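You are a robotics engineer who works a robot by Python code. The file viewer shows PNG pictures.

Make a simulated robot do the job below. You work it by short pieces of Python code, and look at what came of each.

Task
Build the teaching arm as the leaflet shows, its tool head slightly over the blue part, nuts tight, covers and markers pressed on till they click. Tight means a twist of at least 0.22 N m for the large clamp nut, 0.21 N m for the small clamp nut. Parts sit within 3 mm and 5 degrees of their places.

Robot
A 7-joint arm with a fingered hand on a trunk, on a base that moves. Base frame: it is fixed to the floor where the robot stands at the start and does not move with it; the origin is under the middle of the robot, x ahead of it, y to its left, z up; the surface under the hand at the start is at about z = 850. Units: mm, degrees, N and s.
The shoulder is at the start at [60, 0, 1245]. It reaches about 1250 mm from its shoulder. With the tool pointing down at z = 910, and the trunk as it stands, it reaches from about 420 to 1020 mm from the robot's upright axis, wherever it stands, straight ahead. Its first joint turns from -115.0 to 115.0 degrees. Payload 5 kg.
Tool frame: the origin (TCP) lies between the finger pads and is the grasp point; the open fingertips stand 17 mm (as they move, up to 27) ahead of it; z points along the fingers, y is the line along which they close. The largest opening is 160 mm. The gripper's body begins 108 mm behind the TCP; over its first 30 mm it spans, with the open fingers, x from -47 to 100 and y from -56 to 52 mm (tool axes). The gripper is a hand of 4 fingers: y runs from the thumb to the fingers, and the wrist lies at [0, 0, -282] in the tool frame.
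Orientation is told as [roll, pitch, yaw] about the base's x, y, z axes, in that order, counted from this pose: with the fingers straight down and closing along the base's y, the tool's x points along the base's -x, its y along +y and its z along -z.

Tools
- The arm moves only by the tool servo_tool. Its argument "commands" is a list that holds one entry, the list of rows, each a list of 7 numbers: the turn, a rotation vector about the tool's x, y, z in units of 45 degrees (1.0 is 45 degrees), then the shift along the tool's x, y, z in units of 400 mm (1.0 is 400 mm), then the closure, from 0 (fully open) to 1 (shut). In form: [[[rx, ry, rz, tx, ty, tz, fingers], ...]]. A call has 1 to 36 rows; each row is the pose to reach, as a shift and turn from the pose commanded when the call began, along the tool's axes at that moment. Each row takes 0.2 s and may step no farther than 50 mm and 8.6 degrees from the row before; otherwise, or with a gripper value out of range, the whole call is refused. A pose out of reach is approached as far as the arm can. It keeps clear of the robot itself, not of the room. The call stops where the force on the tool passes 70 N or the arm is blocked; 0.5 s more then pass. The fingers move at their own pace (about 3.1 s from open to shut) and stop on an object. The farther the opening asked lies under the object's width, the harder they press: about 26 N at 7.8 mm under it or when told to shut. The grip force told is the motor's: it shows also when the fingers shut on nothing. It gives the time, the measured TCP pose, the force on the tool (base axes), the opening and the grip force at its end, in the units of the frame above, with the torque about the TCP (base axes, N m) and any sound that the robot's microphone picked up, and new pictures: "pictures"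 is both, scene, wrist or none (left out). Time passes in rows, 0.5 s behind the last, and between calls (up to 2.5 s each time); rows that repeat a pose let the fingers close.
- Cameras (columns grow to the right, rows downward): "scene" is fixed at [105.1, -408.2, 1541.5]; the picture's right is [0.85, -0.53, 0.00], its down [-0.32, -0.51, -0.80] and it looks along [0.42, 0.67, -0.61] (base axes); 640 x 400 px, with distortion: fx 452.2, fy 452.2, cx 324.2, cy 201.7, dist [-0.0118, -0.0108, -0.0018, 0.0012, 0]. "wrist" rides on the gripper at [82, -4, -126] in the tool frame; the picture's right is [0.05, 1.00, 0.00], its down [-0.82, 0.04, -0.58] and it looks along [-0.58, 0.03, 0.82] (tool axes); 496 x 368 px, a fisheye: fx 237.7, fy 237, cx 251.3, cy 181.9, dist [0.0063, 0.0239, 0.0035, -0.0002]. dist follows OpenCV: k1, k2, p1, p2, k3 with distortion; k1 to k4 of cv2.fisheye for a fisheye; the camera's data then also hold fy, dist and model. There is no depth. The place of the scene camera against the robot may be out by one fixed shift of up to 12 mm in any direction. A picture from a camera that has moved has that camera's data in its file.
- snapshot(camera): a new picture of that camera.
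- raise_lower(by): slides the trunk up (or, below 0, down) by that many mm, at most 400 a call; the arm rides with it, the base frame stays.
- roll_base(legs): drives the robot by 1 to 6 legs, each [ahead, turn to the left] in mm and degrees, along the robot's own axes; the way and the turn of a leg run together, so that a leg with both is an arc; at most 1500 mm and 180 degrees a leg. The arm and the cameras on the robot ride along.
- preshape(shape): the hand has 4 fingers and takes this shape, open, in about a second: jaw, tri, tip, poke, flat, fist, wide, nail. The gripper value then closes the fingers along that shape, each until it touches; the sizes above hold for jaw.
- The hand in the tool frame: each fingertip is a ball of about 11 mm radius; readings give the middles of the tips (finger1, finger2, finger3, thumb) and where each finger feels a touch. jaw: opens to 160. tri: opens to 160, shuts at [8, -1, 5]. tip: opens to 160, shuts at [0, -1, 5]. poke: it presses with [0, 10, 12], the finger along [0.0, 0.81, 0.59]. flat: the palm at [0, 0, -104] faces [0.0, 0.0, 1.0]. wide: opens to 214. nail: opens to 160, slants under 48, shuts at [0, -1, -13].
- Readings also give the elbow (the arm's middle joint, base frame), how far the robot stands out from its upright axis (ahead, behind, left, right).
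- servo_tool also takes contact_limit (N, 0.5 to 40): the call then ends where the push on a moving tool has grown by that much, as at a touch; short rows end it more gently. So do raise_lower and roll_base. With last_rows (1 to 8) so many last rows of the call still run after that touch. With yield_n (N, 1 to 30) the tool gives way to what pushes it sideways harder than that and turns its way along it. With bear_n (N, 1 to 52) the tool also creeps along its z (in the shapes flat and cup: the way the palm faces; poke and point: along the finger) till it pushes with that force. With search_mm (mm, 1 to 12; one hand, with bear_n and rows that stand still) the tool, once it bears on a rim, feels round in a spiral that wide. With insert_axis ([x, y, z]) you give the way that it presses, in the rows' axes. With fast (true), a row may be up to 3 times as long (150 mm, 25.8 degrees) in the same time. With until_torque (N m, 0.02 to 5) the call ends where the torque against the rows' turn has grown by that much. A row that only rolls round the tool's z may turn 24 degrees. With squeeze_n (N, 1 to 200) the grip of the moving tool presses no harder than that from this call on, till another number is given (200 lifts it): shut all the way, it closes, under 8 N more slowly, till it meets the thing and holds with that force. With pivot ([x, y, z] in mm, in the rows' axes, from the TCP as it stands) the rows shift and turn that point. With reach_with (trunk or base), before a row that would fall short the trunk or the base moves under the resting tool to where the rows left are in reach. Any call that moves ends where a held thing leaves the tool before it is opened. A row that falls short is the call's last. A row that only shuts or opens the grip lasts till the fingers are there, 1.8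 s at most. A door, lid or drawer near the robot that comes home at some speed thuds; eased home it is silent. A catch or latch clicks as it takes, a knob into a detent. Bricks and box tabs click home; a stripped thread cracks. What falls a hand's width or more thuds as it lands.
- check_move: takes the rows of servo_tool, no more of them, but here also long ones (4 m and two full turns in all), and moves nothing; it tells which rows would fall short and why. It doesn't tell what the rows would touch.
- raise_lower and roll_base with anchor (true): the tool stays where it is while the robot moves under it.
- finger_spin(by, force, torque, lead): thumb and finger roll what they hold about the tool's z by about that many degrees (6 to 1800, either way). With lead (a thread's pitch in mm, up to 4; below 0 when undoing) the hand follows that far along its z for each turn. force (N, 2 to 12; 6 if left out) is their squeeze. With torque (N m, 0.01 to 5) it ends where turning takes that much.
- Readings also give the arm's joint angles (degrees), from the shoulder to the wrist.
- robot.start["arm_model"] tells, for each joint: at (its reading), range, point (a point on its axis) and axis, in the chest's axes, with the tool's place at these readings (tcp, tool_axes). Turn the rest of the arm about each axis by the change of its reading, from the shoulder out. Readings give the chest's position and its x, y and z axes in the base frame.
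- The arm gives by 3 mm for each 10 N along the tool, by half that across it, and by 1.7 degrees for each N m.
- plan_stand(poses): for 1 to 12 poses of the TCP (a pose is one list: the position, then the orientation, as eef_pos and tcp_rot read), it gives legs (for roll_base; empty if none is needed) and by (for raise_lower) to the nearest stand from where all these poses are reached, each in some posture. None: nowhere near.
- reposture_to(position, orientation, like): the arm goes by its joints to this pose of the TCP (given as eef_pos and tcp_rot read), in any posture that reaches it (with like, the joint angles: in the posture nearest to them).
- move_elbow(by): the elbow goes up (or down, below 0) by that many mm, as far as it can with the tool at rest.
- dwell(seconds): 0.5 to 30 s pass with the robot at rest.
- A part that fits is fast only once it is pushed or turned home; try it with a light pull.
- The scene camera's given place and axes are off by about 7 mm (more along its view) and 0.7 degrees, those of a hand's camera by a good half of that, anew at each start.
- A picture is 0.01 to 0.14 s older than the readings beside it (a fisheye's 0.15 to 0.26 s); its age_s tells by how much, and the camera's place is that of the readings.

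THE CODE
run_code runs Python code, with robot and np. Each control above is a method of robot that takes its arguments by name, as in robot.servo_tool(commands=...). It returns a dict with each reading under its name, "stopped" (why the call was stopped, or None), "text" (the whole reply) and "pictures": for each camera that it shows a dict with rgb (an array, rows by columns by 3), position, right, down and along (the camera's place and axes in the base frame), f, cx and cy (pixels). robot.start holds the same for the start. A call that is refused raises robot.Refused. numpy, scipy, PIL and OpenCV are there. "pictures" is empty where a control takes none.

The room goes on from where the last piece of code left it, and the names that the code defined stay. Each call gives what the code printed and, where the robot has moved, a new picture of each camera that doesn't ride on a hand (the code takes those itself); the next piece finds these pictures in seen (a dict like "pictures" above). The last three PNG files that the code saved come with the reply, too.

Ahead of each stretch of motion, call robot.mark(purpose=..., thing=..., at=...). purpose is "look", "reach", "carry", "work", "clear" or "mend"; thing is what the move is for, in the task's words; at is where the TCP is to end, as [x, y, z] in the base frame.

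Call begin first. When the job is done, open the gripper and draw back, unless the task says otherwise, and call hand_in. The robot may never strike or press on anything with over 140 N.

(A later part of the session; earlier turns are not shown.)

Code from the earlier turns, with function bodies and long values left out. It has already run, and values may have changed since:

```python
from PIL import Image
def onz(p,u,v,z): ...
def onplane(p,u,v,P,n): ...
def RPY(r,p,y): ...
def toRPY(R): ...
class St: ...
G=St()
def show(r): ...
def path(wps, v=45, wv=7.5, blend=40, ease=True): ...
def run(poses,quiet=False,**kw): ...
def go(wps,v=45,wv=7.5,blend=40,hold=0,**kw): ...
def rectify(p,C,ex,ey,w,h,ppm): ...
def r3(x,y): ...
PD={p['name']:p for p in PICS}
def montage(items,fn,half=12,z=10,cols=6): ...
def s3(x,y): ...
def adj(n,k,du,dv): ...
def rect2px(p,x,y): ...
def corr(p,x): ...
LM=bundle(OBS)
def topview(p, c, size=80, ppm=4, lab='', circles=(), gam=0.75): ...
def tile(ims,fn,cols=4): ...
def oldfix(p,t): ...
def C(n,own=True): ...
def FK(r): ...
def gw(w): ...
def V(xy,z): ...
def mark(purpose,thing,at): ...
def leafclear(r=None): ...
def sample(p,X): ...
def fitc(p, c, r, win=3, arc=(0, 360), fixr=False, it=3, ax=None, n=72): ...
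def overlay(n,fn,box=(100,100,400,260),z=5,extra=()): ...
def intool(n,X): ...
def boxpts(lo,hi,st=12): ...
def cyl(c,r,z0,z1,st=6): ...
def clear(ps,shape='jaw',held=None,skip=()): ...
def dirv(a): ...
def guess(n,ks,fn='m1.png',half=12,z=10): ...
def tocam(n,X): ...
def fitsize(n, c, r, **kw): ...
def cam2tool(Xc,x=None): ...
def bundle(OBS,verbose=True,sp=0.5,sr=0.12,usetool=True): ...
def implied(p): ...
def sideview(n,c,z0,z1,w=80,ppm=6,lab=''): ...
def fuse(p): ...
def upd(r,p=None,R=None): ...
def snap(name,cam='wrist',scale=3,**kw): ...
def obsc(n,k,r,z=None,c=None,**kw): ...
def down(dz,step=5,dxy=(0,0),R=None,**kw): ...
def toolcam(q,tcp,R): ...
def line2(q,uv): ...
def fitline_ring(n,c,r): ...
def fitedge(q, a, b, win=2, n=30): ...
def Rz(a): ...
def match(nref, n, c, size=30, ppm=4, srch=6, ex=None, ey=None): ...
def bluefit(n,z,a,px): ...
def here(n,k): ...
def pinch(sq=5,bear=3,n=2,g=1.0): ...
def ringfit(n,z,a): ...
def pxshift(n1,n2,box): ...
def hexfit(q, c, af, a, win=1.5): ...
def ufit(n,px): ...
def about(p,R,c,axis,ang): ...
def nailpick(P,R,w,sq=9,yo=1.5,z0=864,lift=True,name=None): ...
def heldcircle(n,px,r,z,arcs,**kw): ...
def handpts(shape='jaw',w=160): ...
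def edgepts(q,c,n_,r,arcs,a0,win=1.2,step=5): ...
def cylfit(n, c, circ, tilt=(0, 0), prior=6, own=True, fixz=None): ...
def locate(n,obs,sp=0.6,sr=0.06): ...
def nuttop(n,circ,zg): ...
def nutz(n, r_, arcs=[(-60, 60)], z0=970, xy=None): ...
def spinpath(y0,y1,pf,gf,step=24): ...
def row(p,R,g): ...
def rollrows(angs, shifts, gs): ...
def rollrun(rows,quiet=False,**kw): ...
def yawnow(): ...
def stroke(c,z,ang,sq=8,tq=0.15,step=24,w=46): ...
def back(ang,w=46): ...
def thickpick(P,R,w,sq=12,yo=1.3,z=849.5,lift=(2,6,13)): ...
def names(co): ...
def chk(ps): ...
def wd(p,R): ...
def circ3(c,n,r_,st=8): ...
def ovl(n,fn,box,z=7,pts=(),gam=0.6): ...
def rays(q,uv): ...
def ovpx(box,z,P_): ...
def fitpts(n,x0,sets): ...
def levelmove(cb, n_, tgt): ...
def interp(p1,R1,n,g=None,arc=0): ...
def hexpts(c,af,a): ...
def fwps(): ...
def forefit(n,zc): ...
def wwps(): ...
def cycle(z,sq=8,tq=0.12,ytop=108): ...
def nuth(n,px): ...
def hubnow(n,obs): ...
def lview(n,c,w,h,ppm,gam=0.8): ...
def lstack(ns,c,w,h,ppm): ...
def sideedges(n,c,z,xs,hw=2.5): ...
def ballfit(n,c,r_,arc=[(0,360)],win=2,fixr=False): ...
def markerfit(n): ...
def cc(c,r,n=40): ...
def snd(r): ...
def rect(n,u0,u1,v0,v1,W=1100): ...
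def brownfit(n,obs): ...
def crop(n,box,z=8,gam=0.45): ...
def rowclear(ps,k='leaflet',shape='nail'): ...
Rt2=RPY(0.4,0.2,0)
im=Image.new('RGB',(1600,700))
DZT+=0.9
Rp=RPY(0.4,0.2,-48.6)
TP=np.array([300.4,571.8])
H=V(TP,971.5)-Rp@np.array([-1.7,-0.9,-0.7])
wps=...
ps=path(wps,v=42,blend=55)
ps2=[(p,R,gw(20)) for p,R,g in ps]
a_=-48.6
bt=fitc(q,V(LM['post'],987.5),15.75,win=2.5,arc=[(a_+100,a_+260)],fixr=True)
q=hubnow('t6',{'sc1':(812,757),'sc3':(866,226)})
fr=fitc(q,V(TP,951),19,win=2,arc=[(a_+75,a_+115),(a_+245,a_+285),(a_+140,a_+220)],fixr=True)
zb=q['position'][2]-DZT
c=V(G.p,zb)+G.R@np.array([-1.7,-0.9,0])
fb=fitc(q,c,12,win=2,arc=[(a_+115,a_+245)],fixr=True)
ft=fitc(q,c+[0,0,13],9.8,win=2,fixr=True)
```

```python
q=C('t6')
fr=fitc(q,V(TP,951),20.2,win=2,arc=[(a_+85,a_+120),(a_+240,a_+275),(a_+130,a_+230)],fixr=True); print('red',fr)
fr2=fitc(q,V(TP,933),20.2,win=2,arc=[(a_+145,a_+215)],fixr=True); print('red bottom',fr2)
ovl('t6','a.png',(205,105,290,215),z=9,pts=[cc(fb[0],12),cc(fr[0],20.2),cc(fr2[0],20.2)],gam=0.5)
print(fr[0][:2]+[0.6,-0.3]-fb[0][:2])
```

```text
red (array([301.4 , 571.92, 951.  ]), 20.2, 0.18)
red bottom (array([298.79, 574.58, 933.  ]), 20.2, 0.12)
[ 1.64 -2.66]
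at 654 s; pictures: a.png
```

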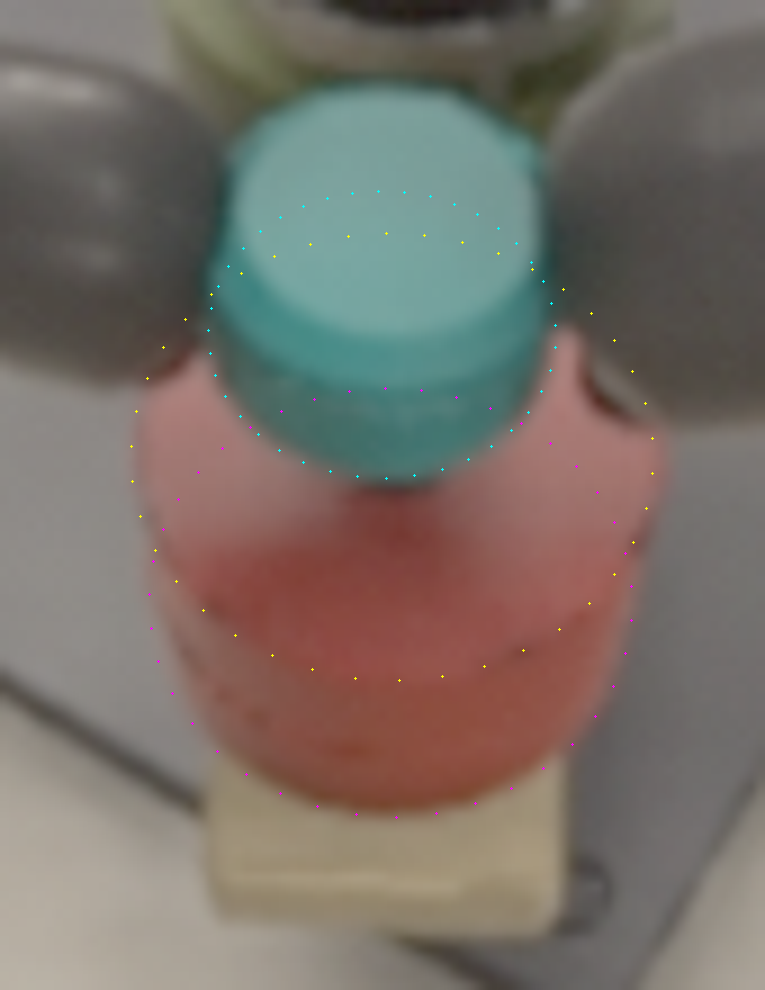

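```python
d=np.array([1.2,-2.0]); print(G.p)
mark('work','teal cover onto the tail pin',V(G.p[:2]+d,953))
p0=G.p.copy()
r=run([(p0+V(d*0.6,-0.3),Rp,1.0),(p0+V(d,-1.5),Rp,1.0)]+[(p0+V(d,-z),Rp,1.0) for z in (3,4.5,6,7.5,9,10.5,12)],contact_limit=2.5)
snap('t7')
```

```text
[298.83 575.22 969.56]
t 656.4 pos [301.4, 573.5, 961.1] rot [0.6, 0.3, -48.7] F [0.7, 0.5, 1.6] T [0.0, 0.0, -0.03] w 19.2 gf 9.8 stop stopped in row 9: the force on the tool changed by as much as was asked; the commanded pose now lies on the row's line, as far along as the tool got
    fingertips: [[29.9, 94.0, 4.7], [0.3, 18.4, -12.2], [-30.2, 93.6, 4.9], [0.1, -22.8, -14.6]]
    touch: [-, [0.2, 10.7, -11.8], -, [1.0, -12.6, -13.2]]
    joint angles: [-55.3, 41.5, -4.0, 129.7, 18.8, 8.6, -2.9]
    joints allow a turn about the tool's z of: [230.0, -260.0]
    stopped in row 9: the force on the tool changed by as much as was asked; the commanded pose now lies on the row's line, as far along as the tool got
at 656 s; pictures: scene, t7.png
```

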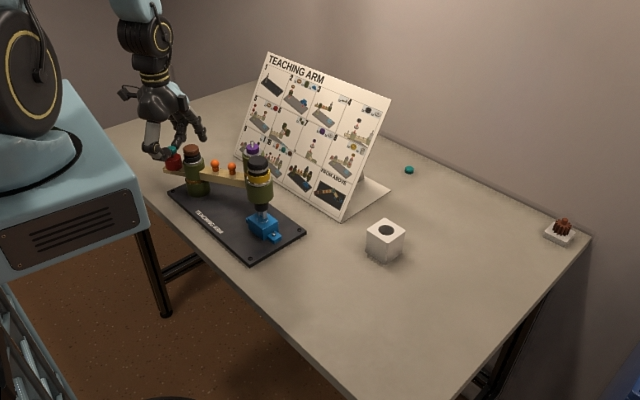

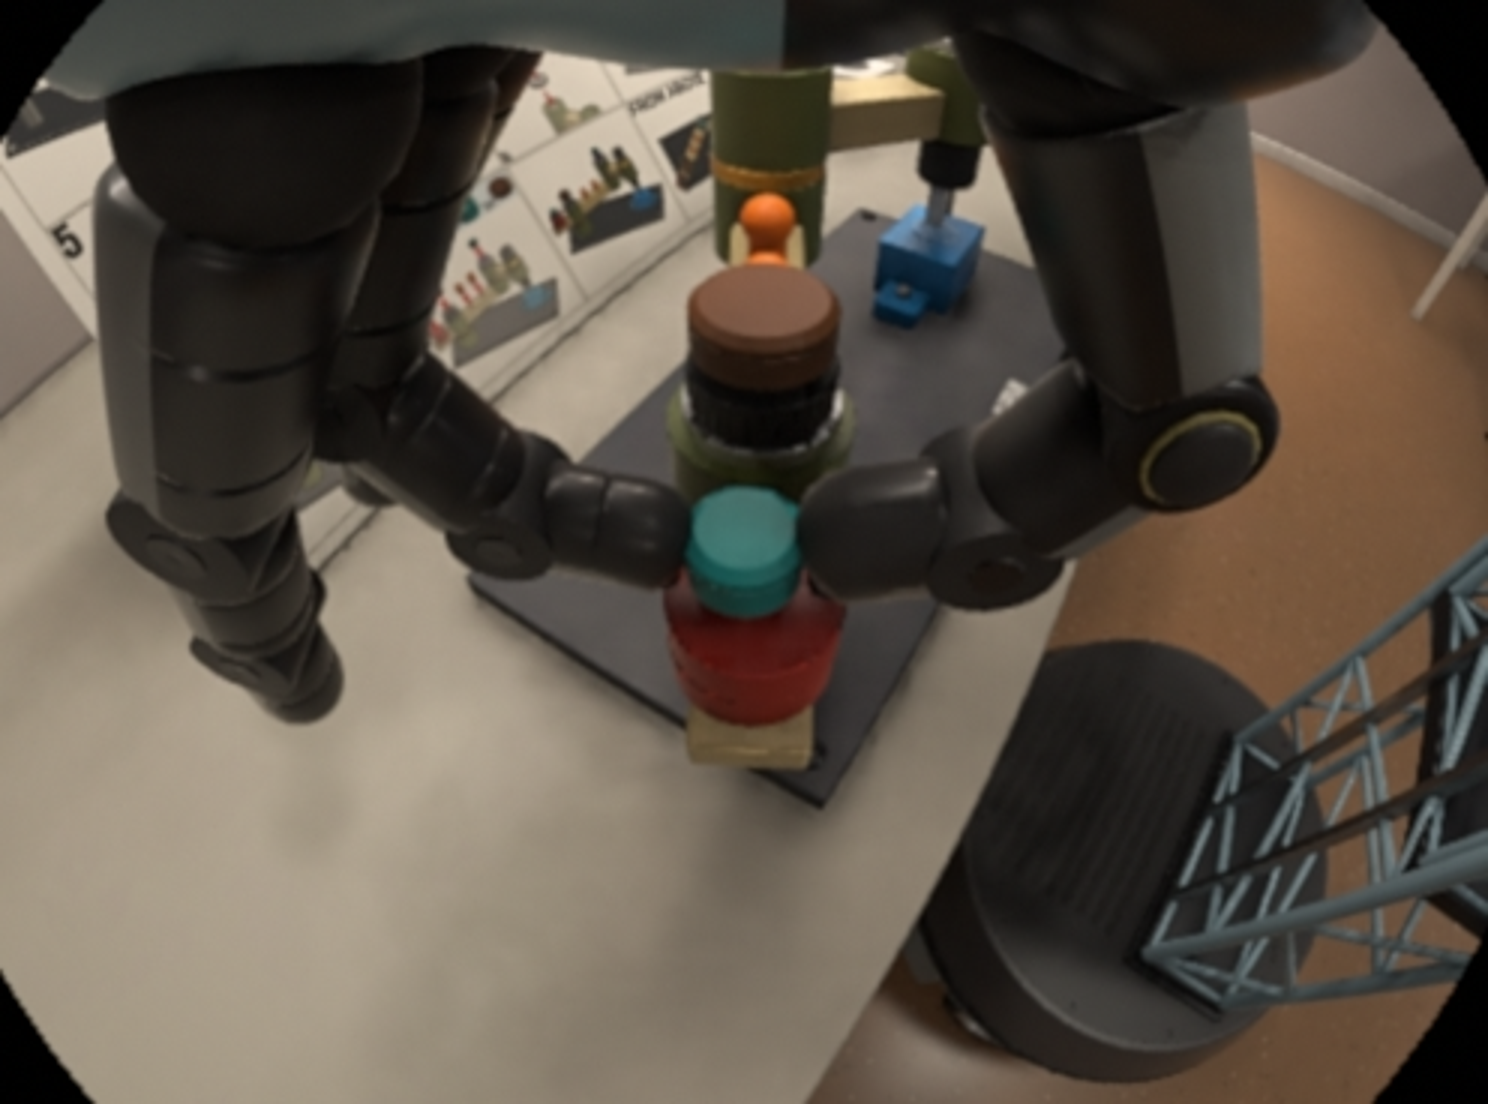

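```python
def tealfit(n,a_=-48.6):
    q=C(n); zb=q['position'][2]-DZT; c=PD[n]['tcp']+PD[n]['R']@np.array([-1.7,-0.5,0]); c[2]=zb
    fb=fitc(q,c,12,win=2.5,arc=[(a_+115,a_+245)],fixr=True); ft=fitc(q,c+[0,0,13],9.8,win=2,arc=[(a_-60,a_+60),(a_+120,a_+240)],fixr=True); return fb,ft
for n in ('t6','t7'):
    q=C(n); fb,ft=tealfit(n)
    fr=fitc(q,V((301,572.5),952.5),20,win=2,arc=[(a_+85,a_+275)],fixr=True); 
    dd=(fr[0][:2]+[0.7,-0.3]-fb[0][:2]); print(n,fb,ft,fr,dd,'along',dd@dirv(a_)[:2],'lat',dd@dirv(a_+90)[:2])
ovl('t7','a.png',(205,105,290,215),z=9,pts=[cc(fb[0],12),cc(ft[0],9.8),cc(fr[0],20)],gam=0.5)
```

```text
t6 (array([300.37, 574.29, 970.4 ]), 12.0, 0.11) (array([300.45, 573.55, 983.4 ]), 9.8, 0.13) (array([300.76, 572.57, 952.5 ]), 20.0, 0.19) [ 1.09 -2.02] along 2.240170536743412 lat -0.5205405965411003
t7 (array([301.77, 572.15, 962.08]), 12.0, 0.12) (array([302.82, 571.46, 975.08]), 9.8, 0.23) (array([299.73, 570.99, 952.5 ]), 20.0, 0.2) [-1.34 -1.47] along 0.21436582461072473 lat -1.974368246727247
at 656 s; pictures: a.png
```

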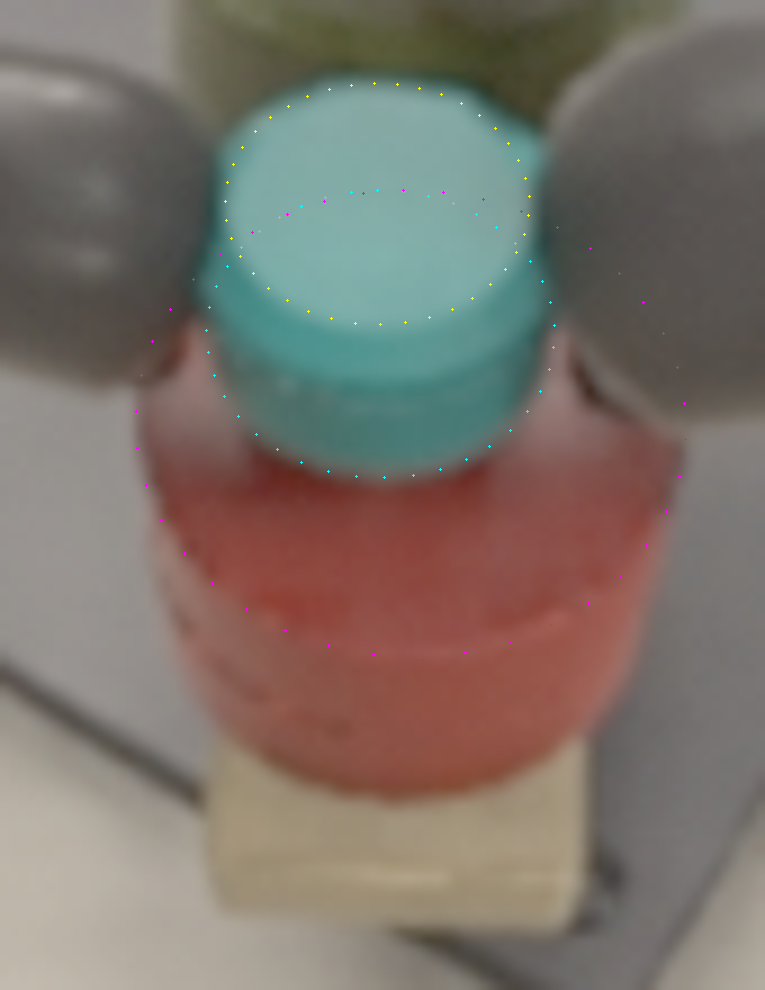

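```python
p0=G.p.copy(); d=dirv(-48.6+90)*-1.7; d[2]=0
r=run([(p0+d*0.4+[0,0,1.2],Rp,1.0),(p0+d+[0,0,1.2],Rp,1.0)]+[(p0+d-[0,0,z],Rp,1.0) for z in (-0.5,0.5,1.5,2.5,3.5,4.5)],contact_limit=3)
snap('t8'); n='t8'; q=C(n); fb,ft=tealfit(n)
fr=fitc(q,V((300.5,571.8),952.5),20,win=2.5,arc=[(a_+85,a_+275)],fixr=True); 
dd=(fr[0][:2]+[0.7,-0.3]-fb[0][:2]); print(n,fb,ft,fr,dd,'along',dd@dirv(a_)[:2],'lat',dd@dirv(a_+90)[:2])
ovl(n,'a.png',(205,105,290,215),z=9,pts=[cc(fb[0],12),cc(ft[0],9.8),cc(fr[0],20)],gam=0.5)
```

```text
t 658.4 pos [299.6, 572.6, 955.4] rot [0.2, 0.1, -48.7] F [-0.3, -0.9, -0.4] T [0.0, 0.0, 0.03] w 18.4 gf 9.8 stop None
    fingertips: [[29.9, 94.0, 4.7], [-0.9, 17.4, -11.5], [-30.2, 93.6, 4.9], [-0.2, -22.9, -13.7]]
    touch: [-, [0.3, 10.5, -12.3], -, [-0.1, -13.0, -11.8]]
    joint angles: [-55.4, 42.0, -4.1, 129.6, 18.8, 8.8, -2.8]
    joints allow a turn about the tool's z of: [230.0, -260.0]
t8 (array([300.19, 570.81, 956.98]), 12.0, 0.07) (array([300.03, 570.  , 969.98]), 9.8, 0.26) (array([299.86, 571.36, 952.5 ]), 20.0, 0.23) [0.37 0.25] along 0.06212742054092352 lat 0.4423804783231304
at 658 s; pictures: scene, t8.png, a.png
```

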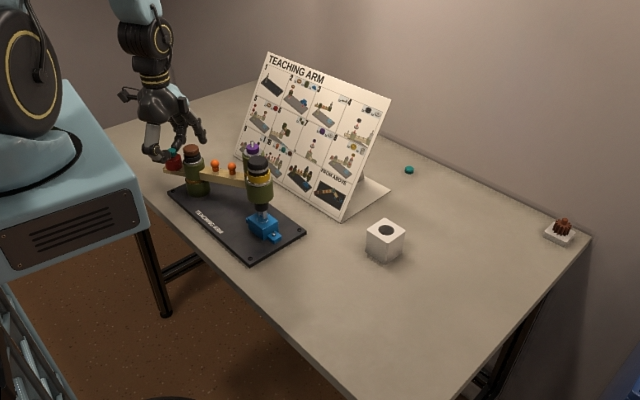

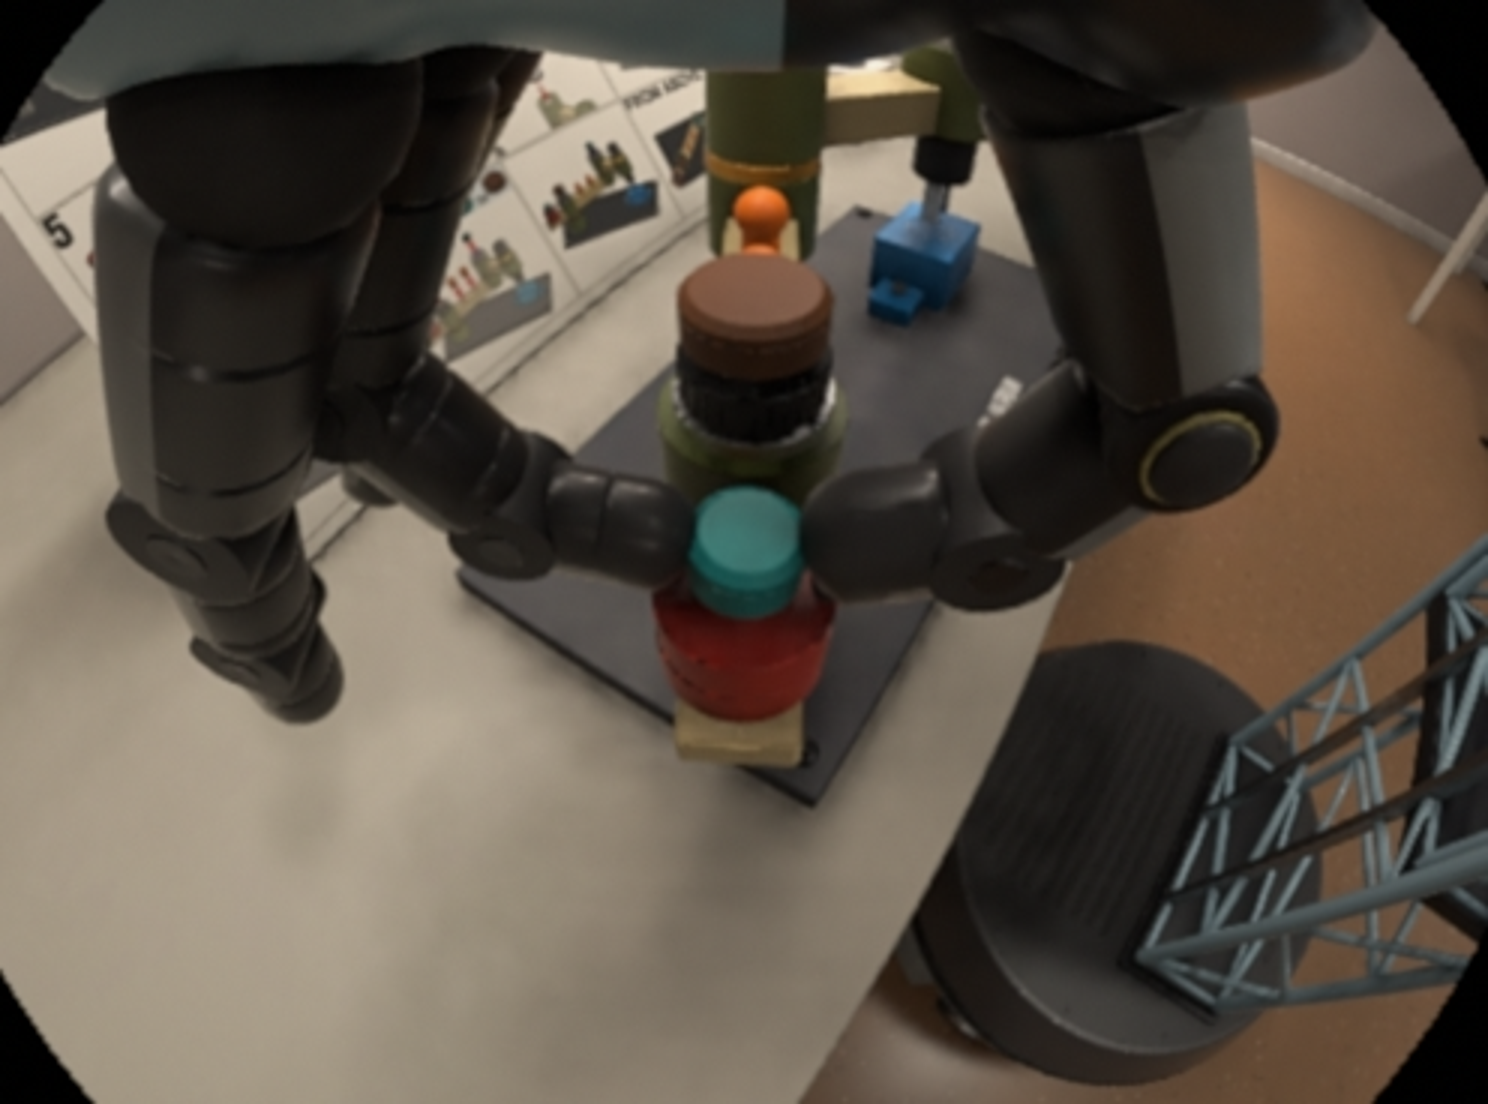

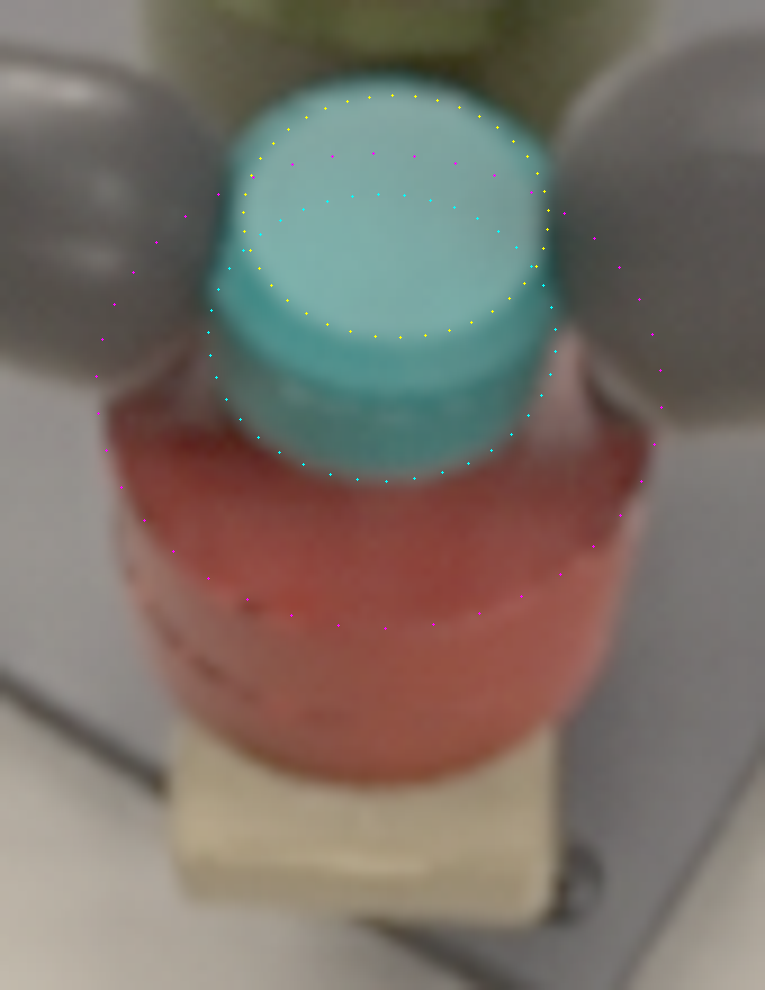

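```python
r=down(8,step=1.2,dxy=(0.1,0.0),contact_limit=10,squeeze_n=14)
print(snd(r)); snap('t9')
```

```text
t 660.3 pos [299.0, 572.7, 951.6] rot [0.2, 0.2, -48.7] F [0.5, -1.1, 9.1] T [0.04, 0.06, 0.02] w 18.4 gf 14.1 stop None
    fingertips: [[29.9, 94.0, 4.7], [-0.9, 17.4, -11.5], [-30.2, 93.6, 4.9], [-0.3, -22.0, -14.8]]
    touch: [-, [0.1, 11.1, -11.5], -, [0.9, -13.5, -13.9]]
    joint angles: [-55.0, 42.7, -3.7, 129.4, 18.8, 8.3, -3.0]
    joints allow a turn about the tool's z of: [230.0, -260.0]
    heard: snap
['heard: snap']
at 660 s; pictures: scene, t9.png
```

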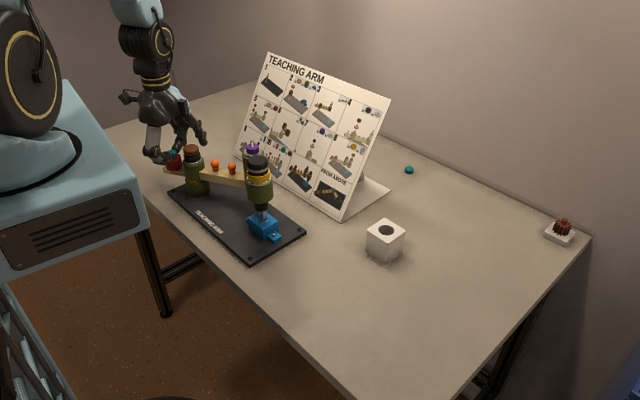

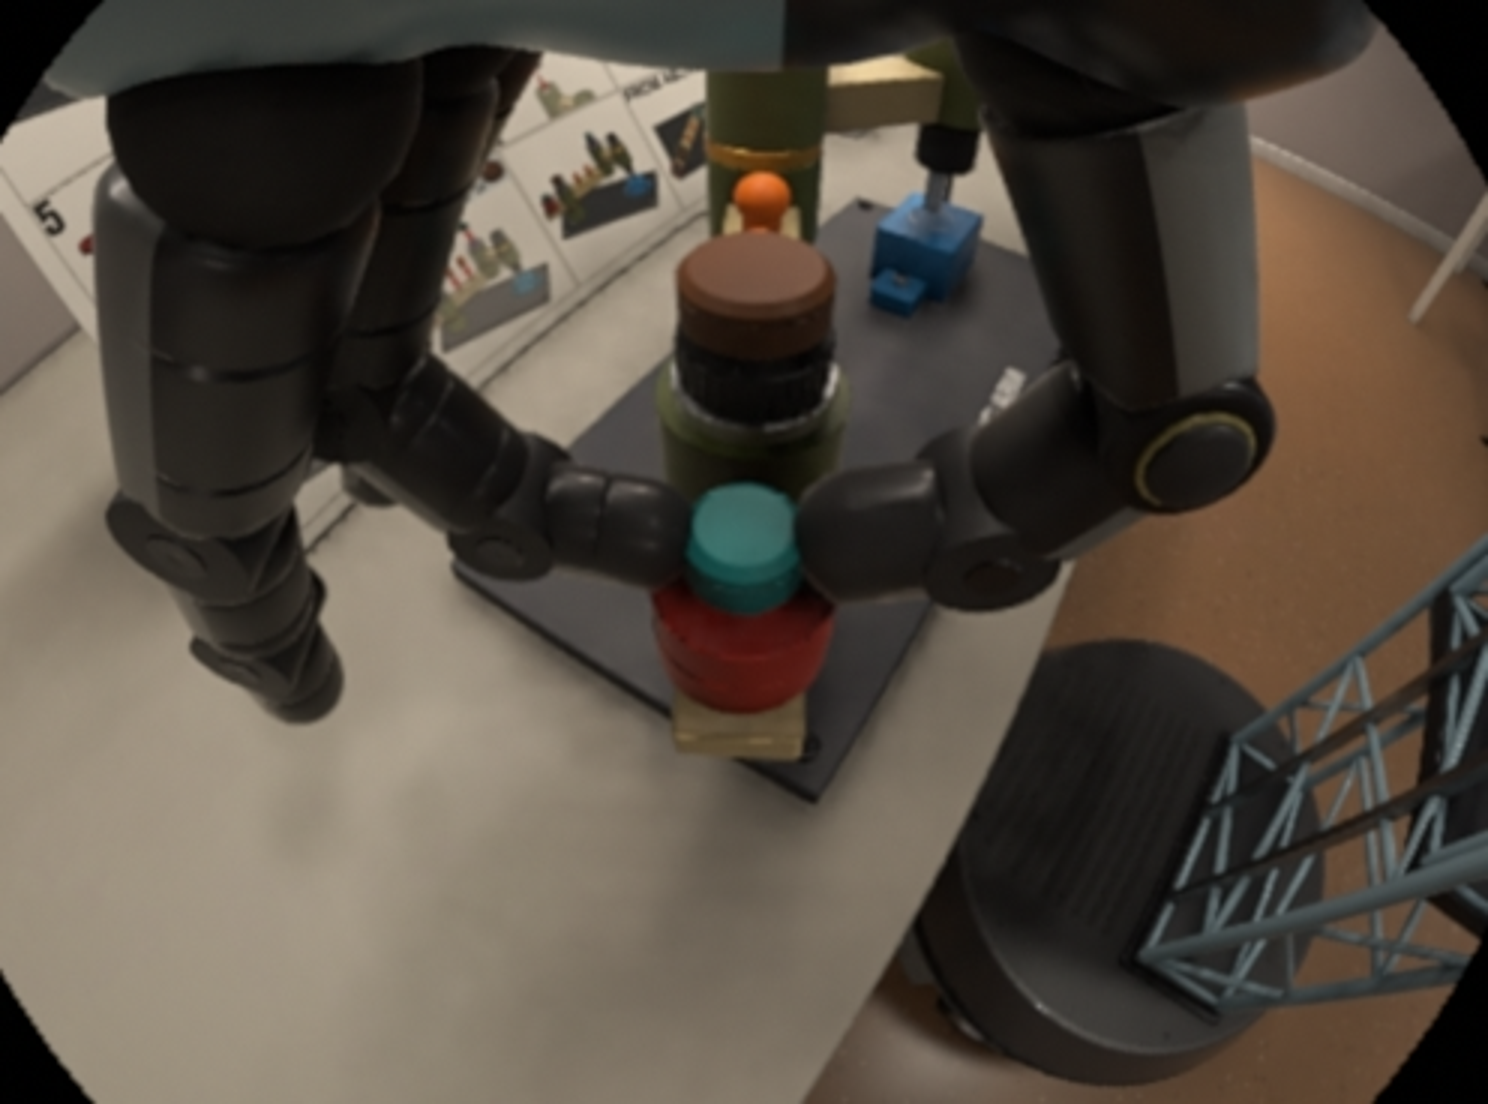

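```python
p0=G.p.copy()
r=run([(p0+[0,0,z],G.R,1.0) for z in (1.2,2.4,3.4,4.2,4.9,5.5)],contact_limit=11.5)
print(snd(r),G.p,G.mp)
snap('t10')
im=Image.new('RGB',(1600,900)); im.paste(crop('t9',(200,105,300,217)),(0,0)); im.paste(crop('t10',(200,105,300,217)),(800,0)); im.save('b.png')
```

```text
t 661.7 pos [300.6, 572.2, 952.3] rot [0.1, 0.2, -48.7] F [0.8, -1.7, -1.3] T [-0.02, 0.07, -0.01] w 17.5 gf 13.8 stop None
    fingertips: [[29.9, 94.0, 4.7], [-0.9, 17.4, -11.5], [-30.2, 93.6, 4.9], [-0.4, -22.2, -14.2]]
    touch: [-, [0.2, 11.0, -11.7], -, [1.1, -13.0, -12.5]]
    joint angles: [-55.2, 42.4, -3.8, 129.4, 18.7, 8.6, -2.9]
    joints allow a turn about the tool's z of: [230.0, -260.0]
[] [300.02 572.41 953.27] [300.02 572.41 953.27]
at 662 s; pictures: scene, t10.png, b.png
```

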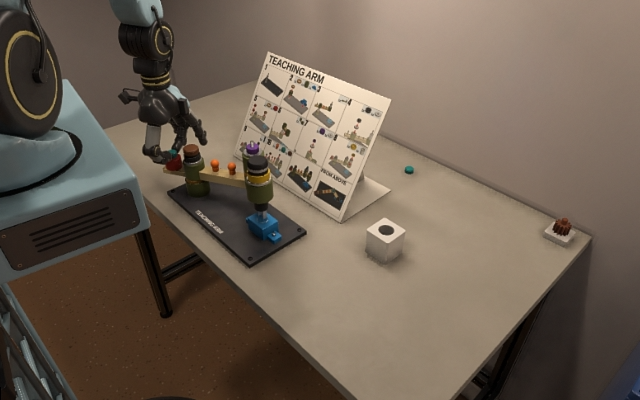

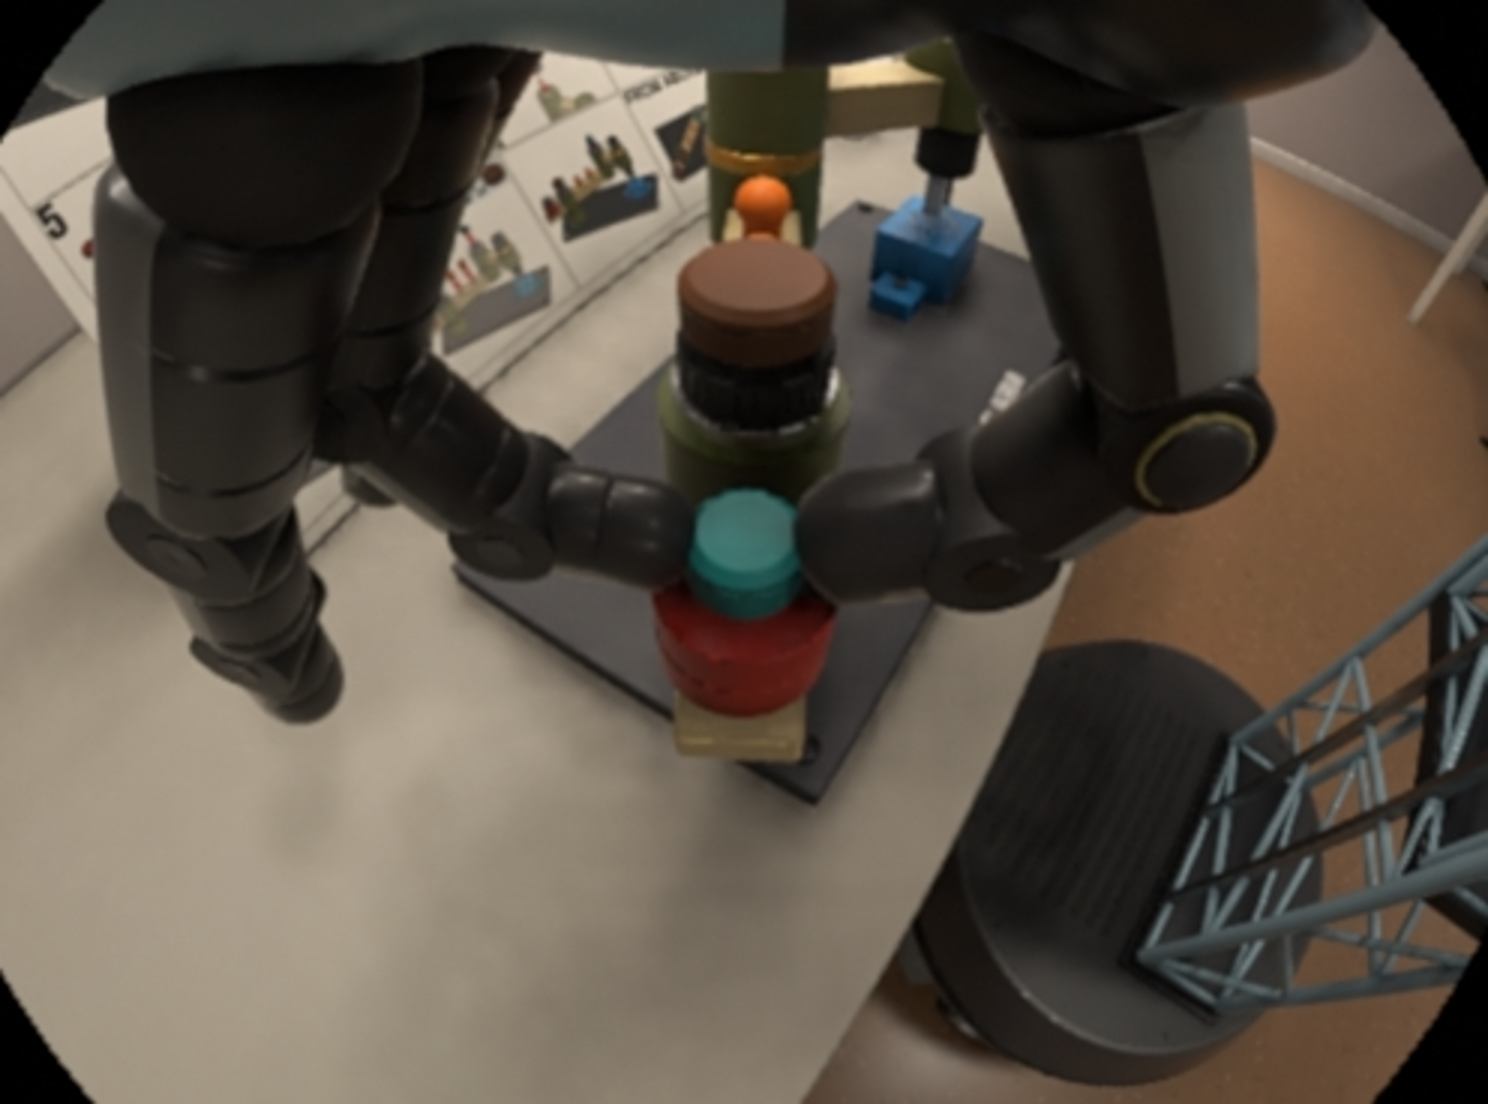

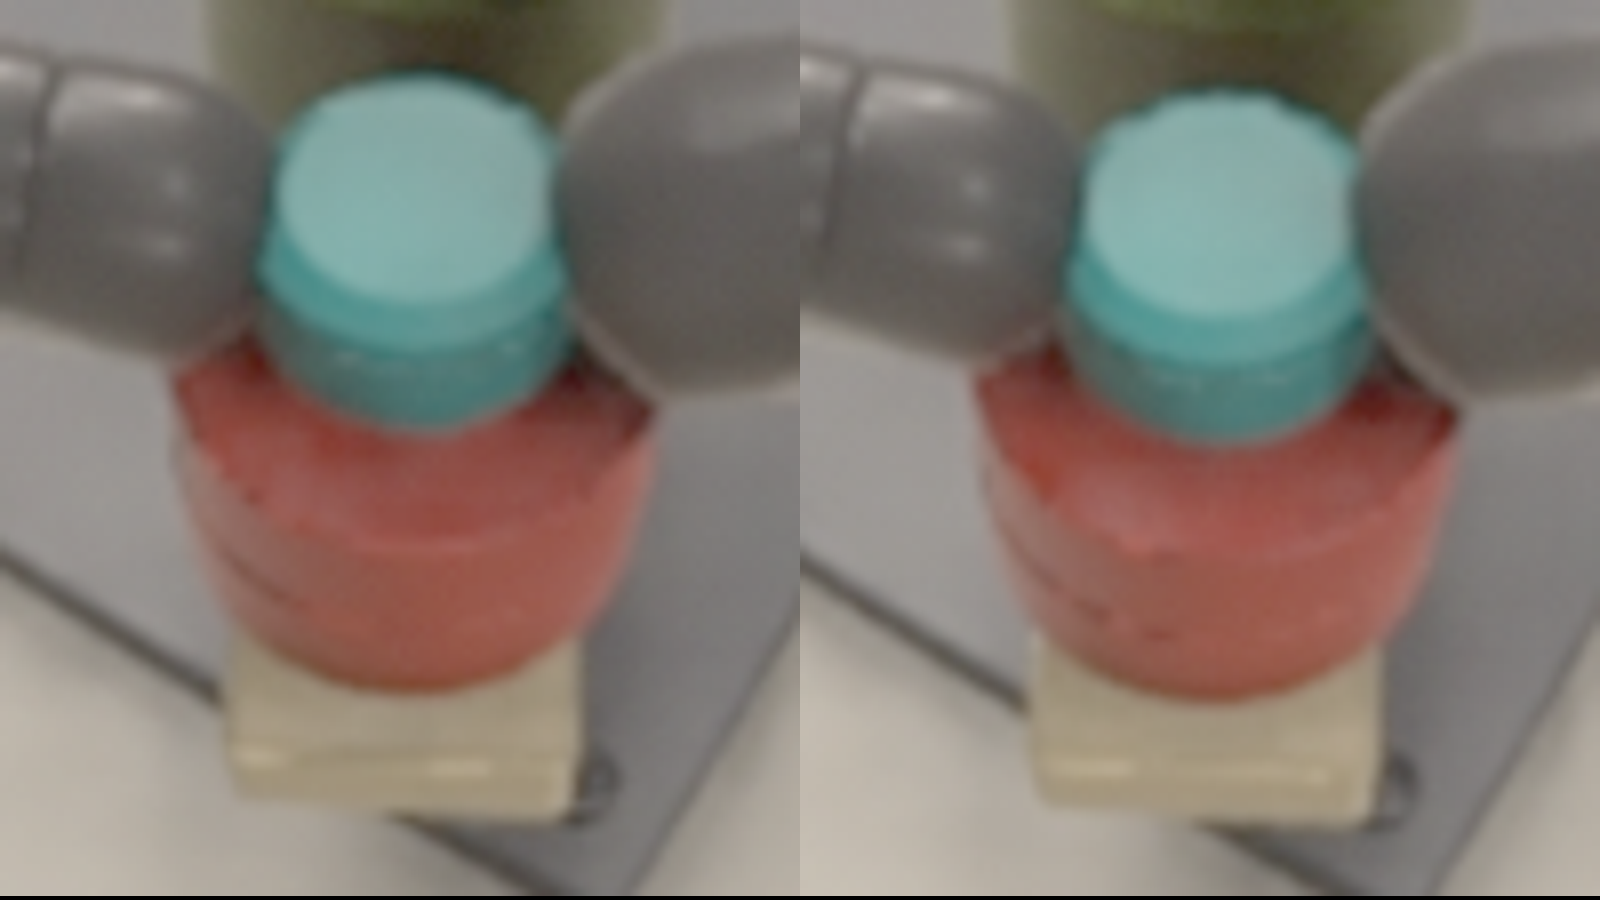

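```python
for n,uv in (('t5',(1315,521)),('t4',(1322,385)),('t3',(1353,343)),('t2',(1348,344))):
    print(n,onz(C(n),*r3(*uv),864))
q=C('t5'); 
for uv in ((1000,372),(1300,369),(1450,371),(600,410)):
    X=onz(q,*r3(*uv),851); print(X,X[0]*np.cos(np.radians(11.45))+X[1]*np.sin(np.radians(11.45)))
T1=np.array([861.5,339.5]); Ru=RPY(0,0,11.5); H=V(T1,900)+Ru@np.array([0,1.3,0])
p0=G.p.copy()
wps=[(p0+[0,0,75],RPY(0,0,-46),gw(34)),(V((470,500),1185),RPY(0,0,-15),gw(34)),(V((735,395),1215),RPY(0,0,8),gw(34)),(V(H,1145),Ru,gw(34)),(H,Ru,gw(34))]
ps=path(wps,v=46,blend=60); print(len(ps),clear(ps,'nail')); print(rowclear(ps)); print(rowclear(ps,'wall')); print([round(wd(p,R)) for p,R,g in ps]); chk(ps)
print(clear([(V(T1,850),Ru,gw(34))],'nail'))
```

```text
t5 [860.88 343.4  864.  ]
t4 [859.84 342.82 864.  ]
t3 [857.31 346.21 864.  ]
t2 [858.13 344.12 864.  ]
[939.84 457.66 851.  ] 1011.9861433441527
[975.67 275.76 851.  ] 1010.9973058902685
[1010.    113.95  851.  ] 1012.5233094889742
[906.07 613.31 851.  ] 1009.7911733146339
23 {'leaflet': 55, 'post': 23, 'wall': 22, 'link': 16, 'epost': 115, 'plate': 114, 'reds': 27, 'foot': 80}
[106, 123, 125, 121, 117, 115, 109, 97, 84, 78, 82, 86, 89, 85, 85, 95, 108, 88, 60, 55, 59, 76, 83]
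[460, 454, 438, 415, 394, 374, 352, 326, 295, 265, 233, 195, 158, 121, 86, 54, 29, 22, 22, 22, 22, 22, 22]
[485, 481, 485, 495, 509, 527, 548, 573, 600, 629, 660, 693, 726, 758, 788, 816, 837, 843, 843, 845, 850, 855, 858]
every row is in reach
fingertips at the last pose, as now bent (base frame): [[814.0, 428.0, 896.0], [859.0, 360.0, 913.0], [873.0, 440.0, 896.0], [867.0, 320.0, 915.0]]
{'leaflet': 104, 'wall': 23, 'foot': 66}
at 662 s; pictures: scene
```

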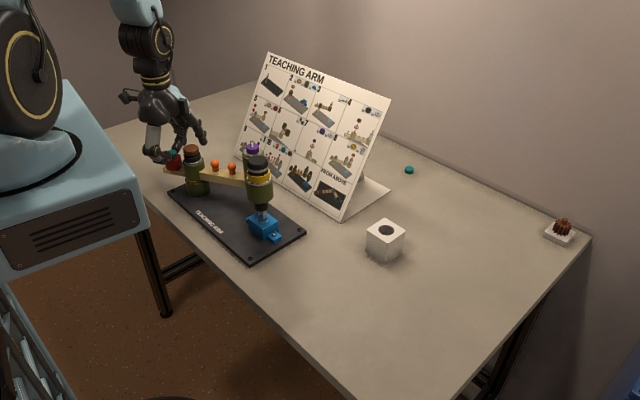

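```python
T1=np.array([860.3,341.3]); H=V(T1,900)+Ru@np.array([0,1.3,0])
p0=G.p.copy(); R_=G.R.copy()
mark('clear','teal cover',p0+[0,0,30])
r=run([(p0,R_,gw(29)),(p0,R_,gw(34)),(p0+[0,0,3],R_,gw(34)),(p0+[0,0,14],R_,gw(34))],quiet=True)
mark('reach','second teal cover',V(T1,850))
wps=[(p0+[0,0,80],RPY(0,0,-46),gw(34)),(V((470,500),1185),RPY(0,0,-15),gw(34)),(V((735,395),1215),RPY(0,0,8),gw(34)),(V(H,1145)+[-4,0,0],Ru,gw(34)),(H,Ru,gw(34))]
ps=path(wps,v=46,blend=60)
r=run(ps+[ps[-1]]*2); print(leafclear(r))
snap('v1')
```

```text
t 669.2 pos [861.8, 345.1, 900.2] rot [-0.1, 0.1, 11.6] F [0.5, -0.3, 0.0] T [-0.03, -0.04, 0.0] w 34.2 gf 0.0 stop None
    mean force: [-0.43, -0.03, -0.46]
    fingertips: [[30.4, 122.1, -11.9], [-0.8, 28.4, -12.3], [-29.6, 125.3, -14.6], [0.2, -30.2, -13.8]]
    joint angles: [-7.2, 70.1, -0.3, 64.4, 0.4, 45.6, -90.1]
    joints allow a turn about the tool's z of: [290.0, -110.0]
[147, 156]
at 669 s; pictures: scene, v1.png
```

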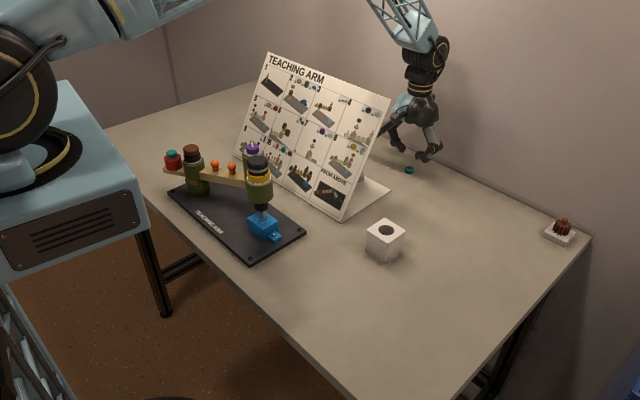

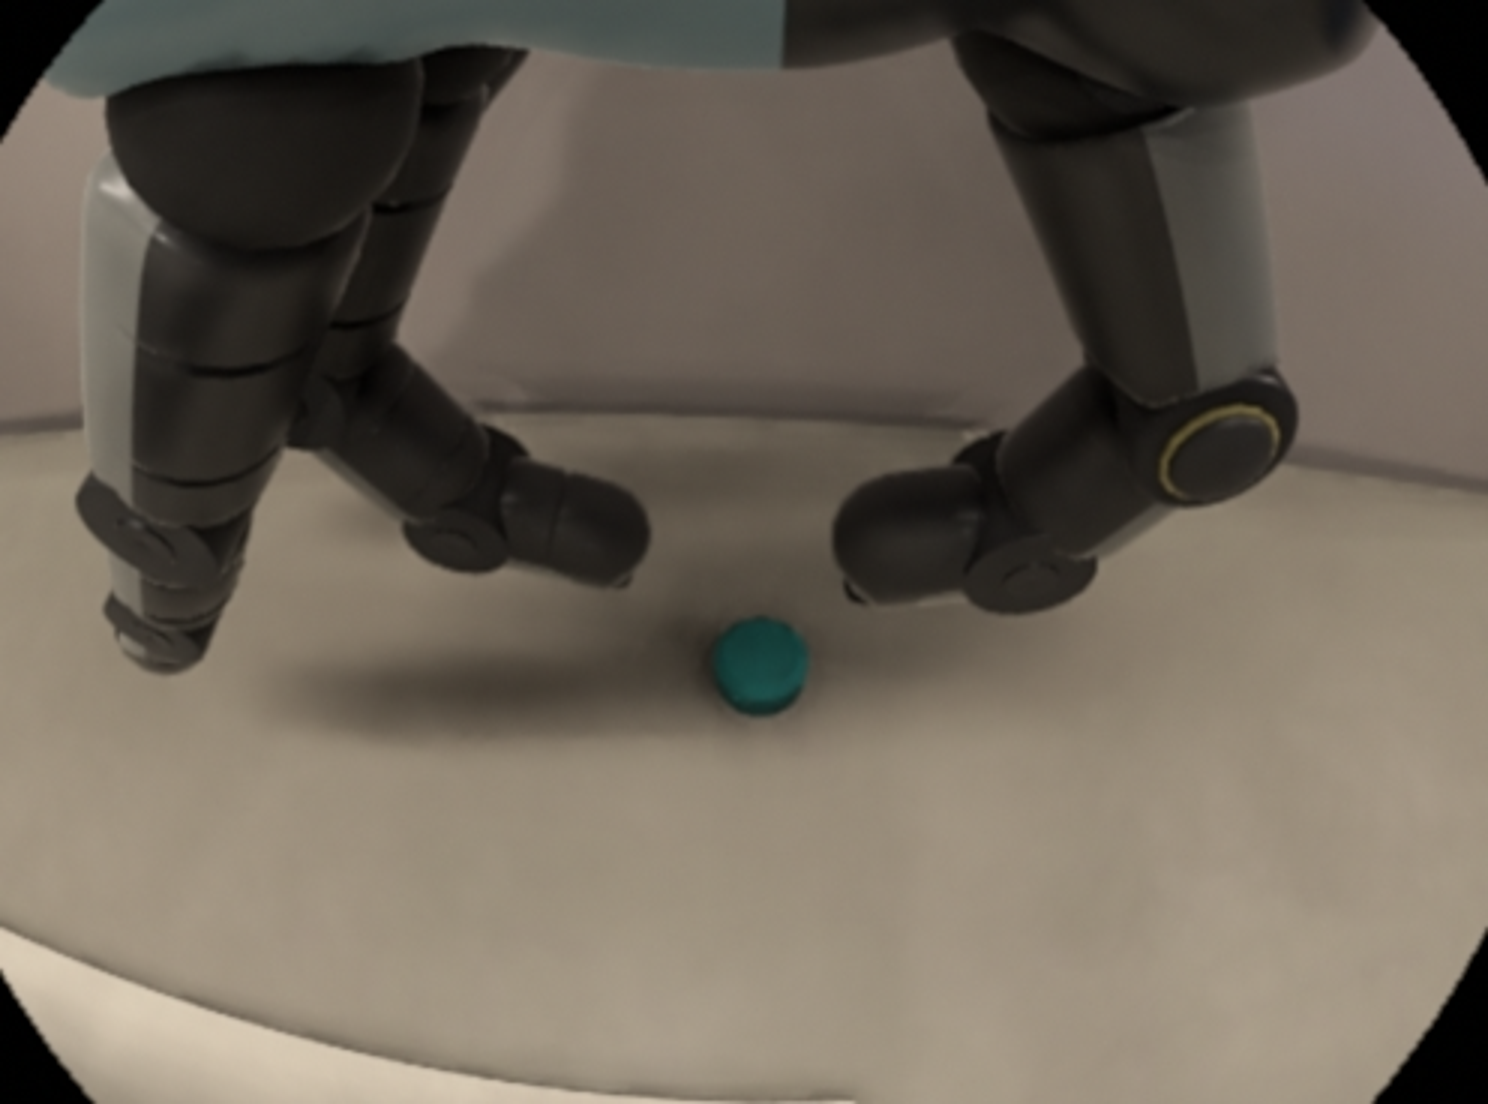

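```python
q=C('v1'); a_=11.5
c0=onz(q,*r3(761,660),862); 
fb=fitc(q,V(c0,851),11.9,win=2.5,arc=[(a_+105,a_+255)],fixr=True); f2=fitc(q,V(c0,861),12.2,win=2,arc=[(a_-85,a_+85)],fixr=True); print(c0,fb,f2)
T1=(fb[0][:2]+f2[0][:2])/2; assert np.linalg.norm(fb[0][:2]-f2[0][:2])<1.2
T=V(T1,860)+Ru@np.array([-0.8,0.9,0])
ps=interp(T,Ru,6,g=gw(33)); r=run(ps,quiet=True)
r=down(G.p[2]-847,step=2.2,dxy=(T-G.p)[:2],R=Ru,contact_limit=3); print('touch',G.mp,r['stopped'] is not None)
snap('v2'); q=C('v2')
f3=fitc(q,V(T1,851),12,win=2.5,arc=[(a_+115,a_+245)],fixr=True); f2=fitc(q,V(T1,861.5),12,win=2.5,arc=[(a_-60,a_+60)],fixr=True); print(f3,f2,intool('v2',f3[0]),intool('v2',f2[0]))
```

```text
[862.39 339.69 862.  ] (array([863.44, 339.98, 851.  ]), 11.9, 0.08) (array([863.45, 340.08, 861.  ]), 12.2, 0.18)
t 672.6 pos [861.9, 342.4, 849.1] rot [-0.1, 0.1, 11.6] F [-0.4, 0.6, 2.3] T [0.02, -0.02, 0.03] w 33.2 gf 0.0 stop stopped in row 6: the force on the tool changed by as much as was asked; the commanded pose now lies on the row's line, as far along as the tool got
    fingertips: [[30.4, 122.1, -11.9], [-0.5, 26.9, -10.9], [-29.6, 125.3, -14.6], [-0.8, -28.6, -13.8]]
    touch: [-, [-0.3, 19.9, -1.2], -, -]
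    joint angles: [-7.4, 75.1, -1.1, 61.0, 1.5, 43.9, -91.0]
    joints allow a turn about the tool's z of: [290.0, -100.0]
    stopped in row 6: the force on the tool changed by as much as was asked; the commanded pose now lies on the row's line, as far along as the tool got
touch [863.28 342.09 849.63] True
(array([863.26, 340.57, 851.  ]), 12.0, 0.08) (array([863.34, 340.39, 861.5 ]), 12.0, 0.21) [ 0.17 -1.47 -2.  ] [  0.14  -1.67 -12.5 ]
at 673 s; pictures: scene, v2.png
```

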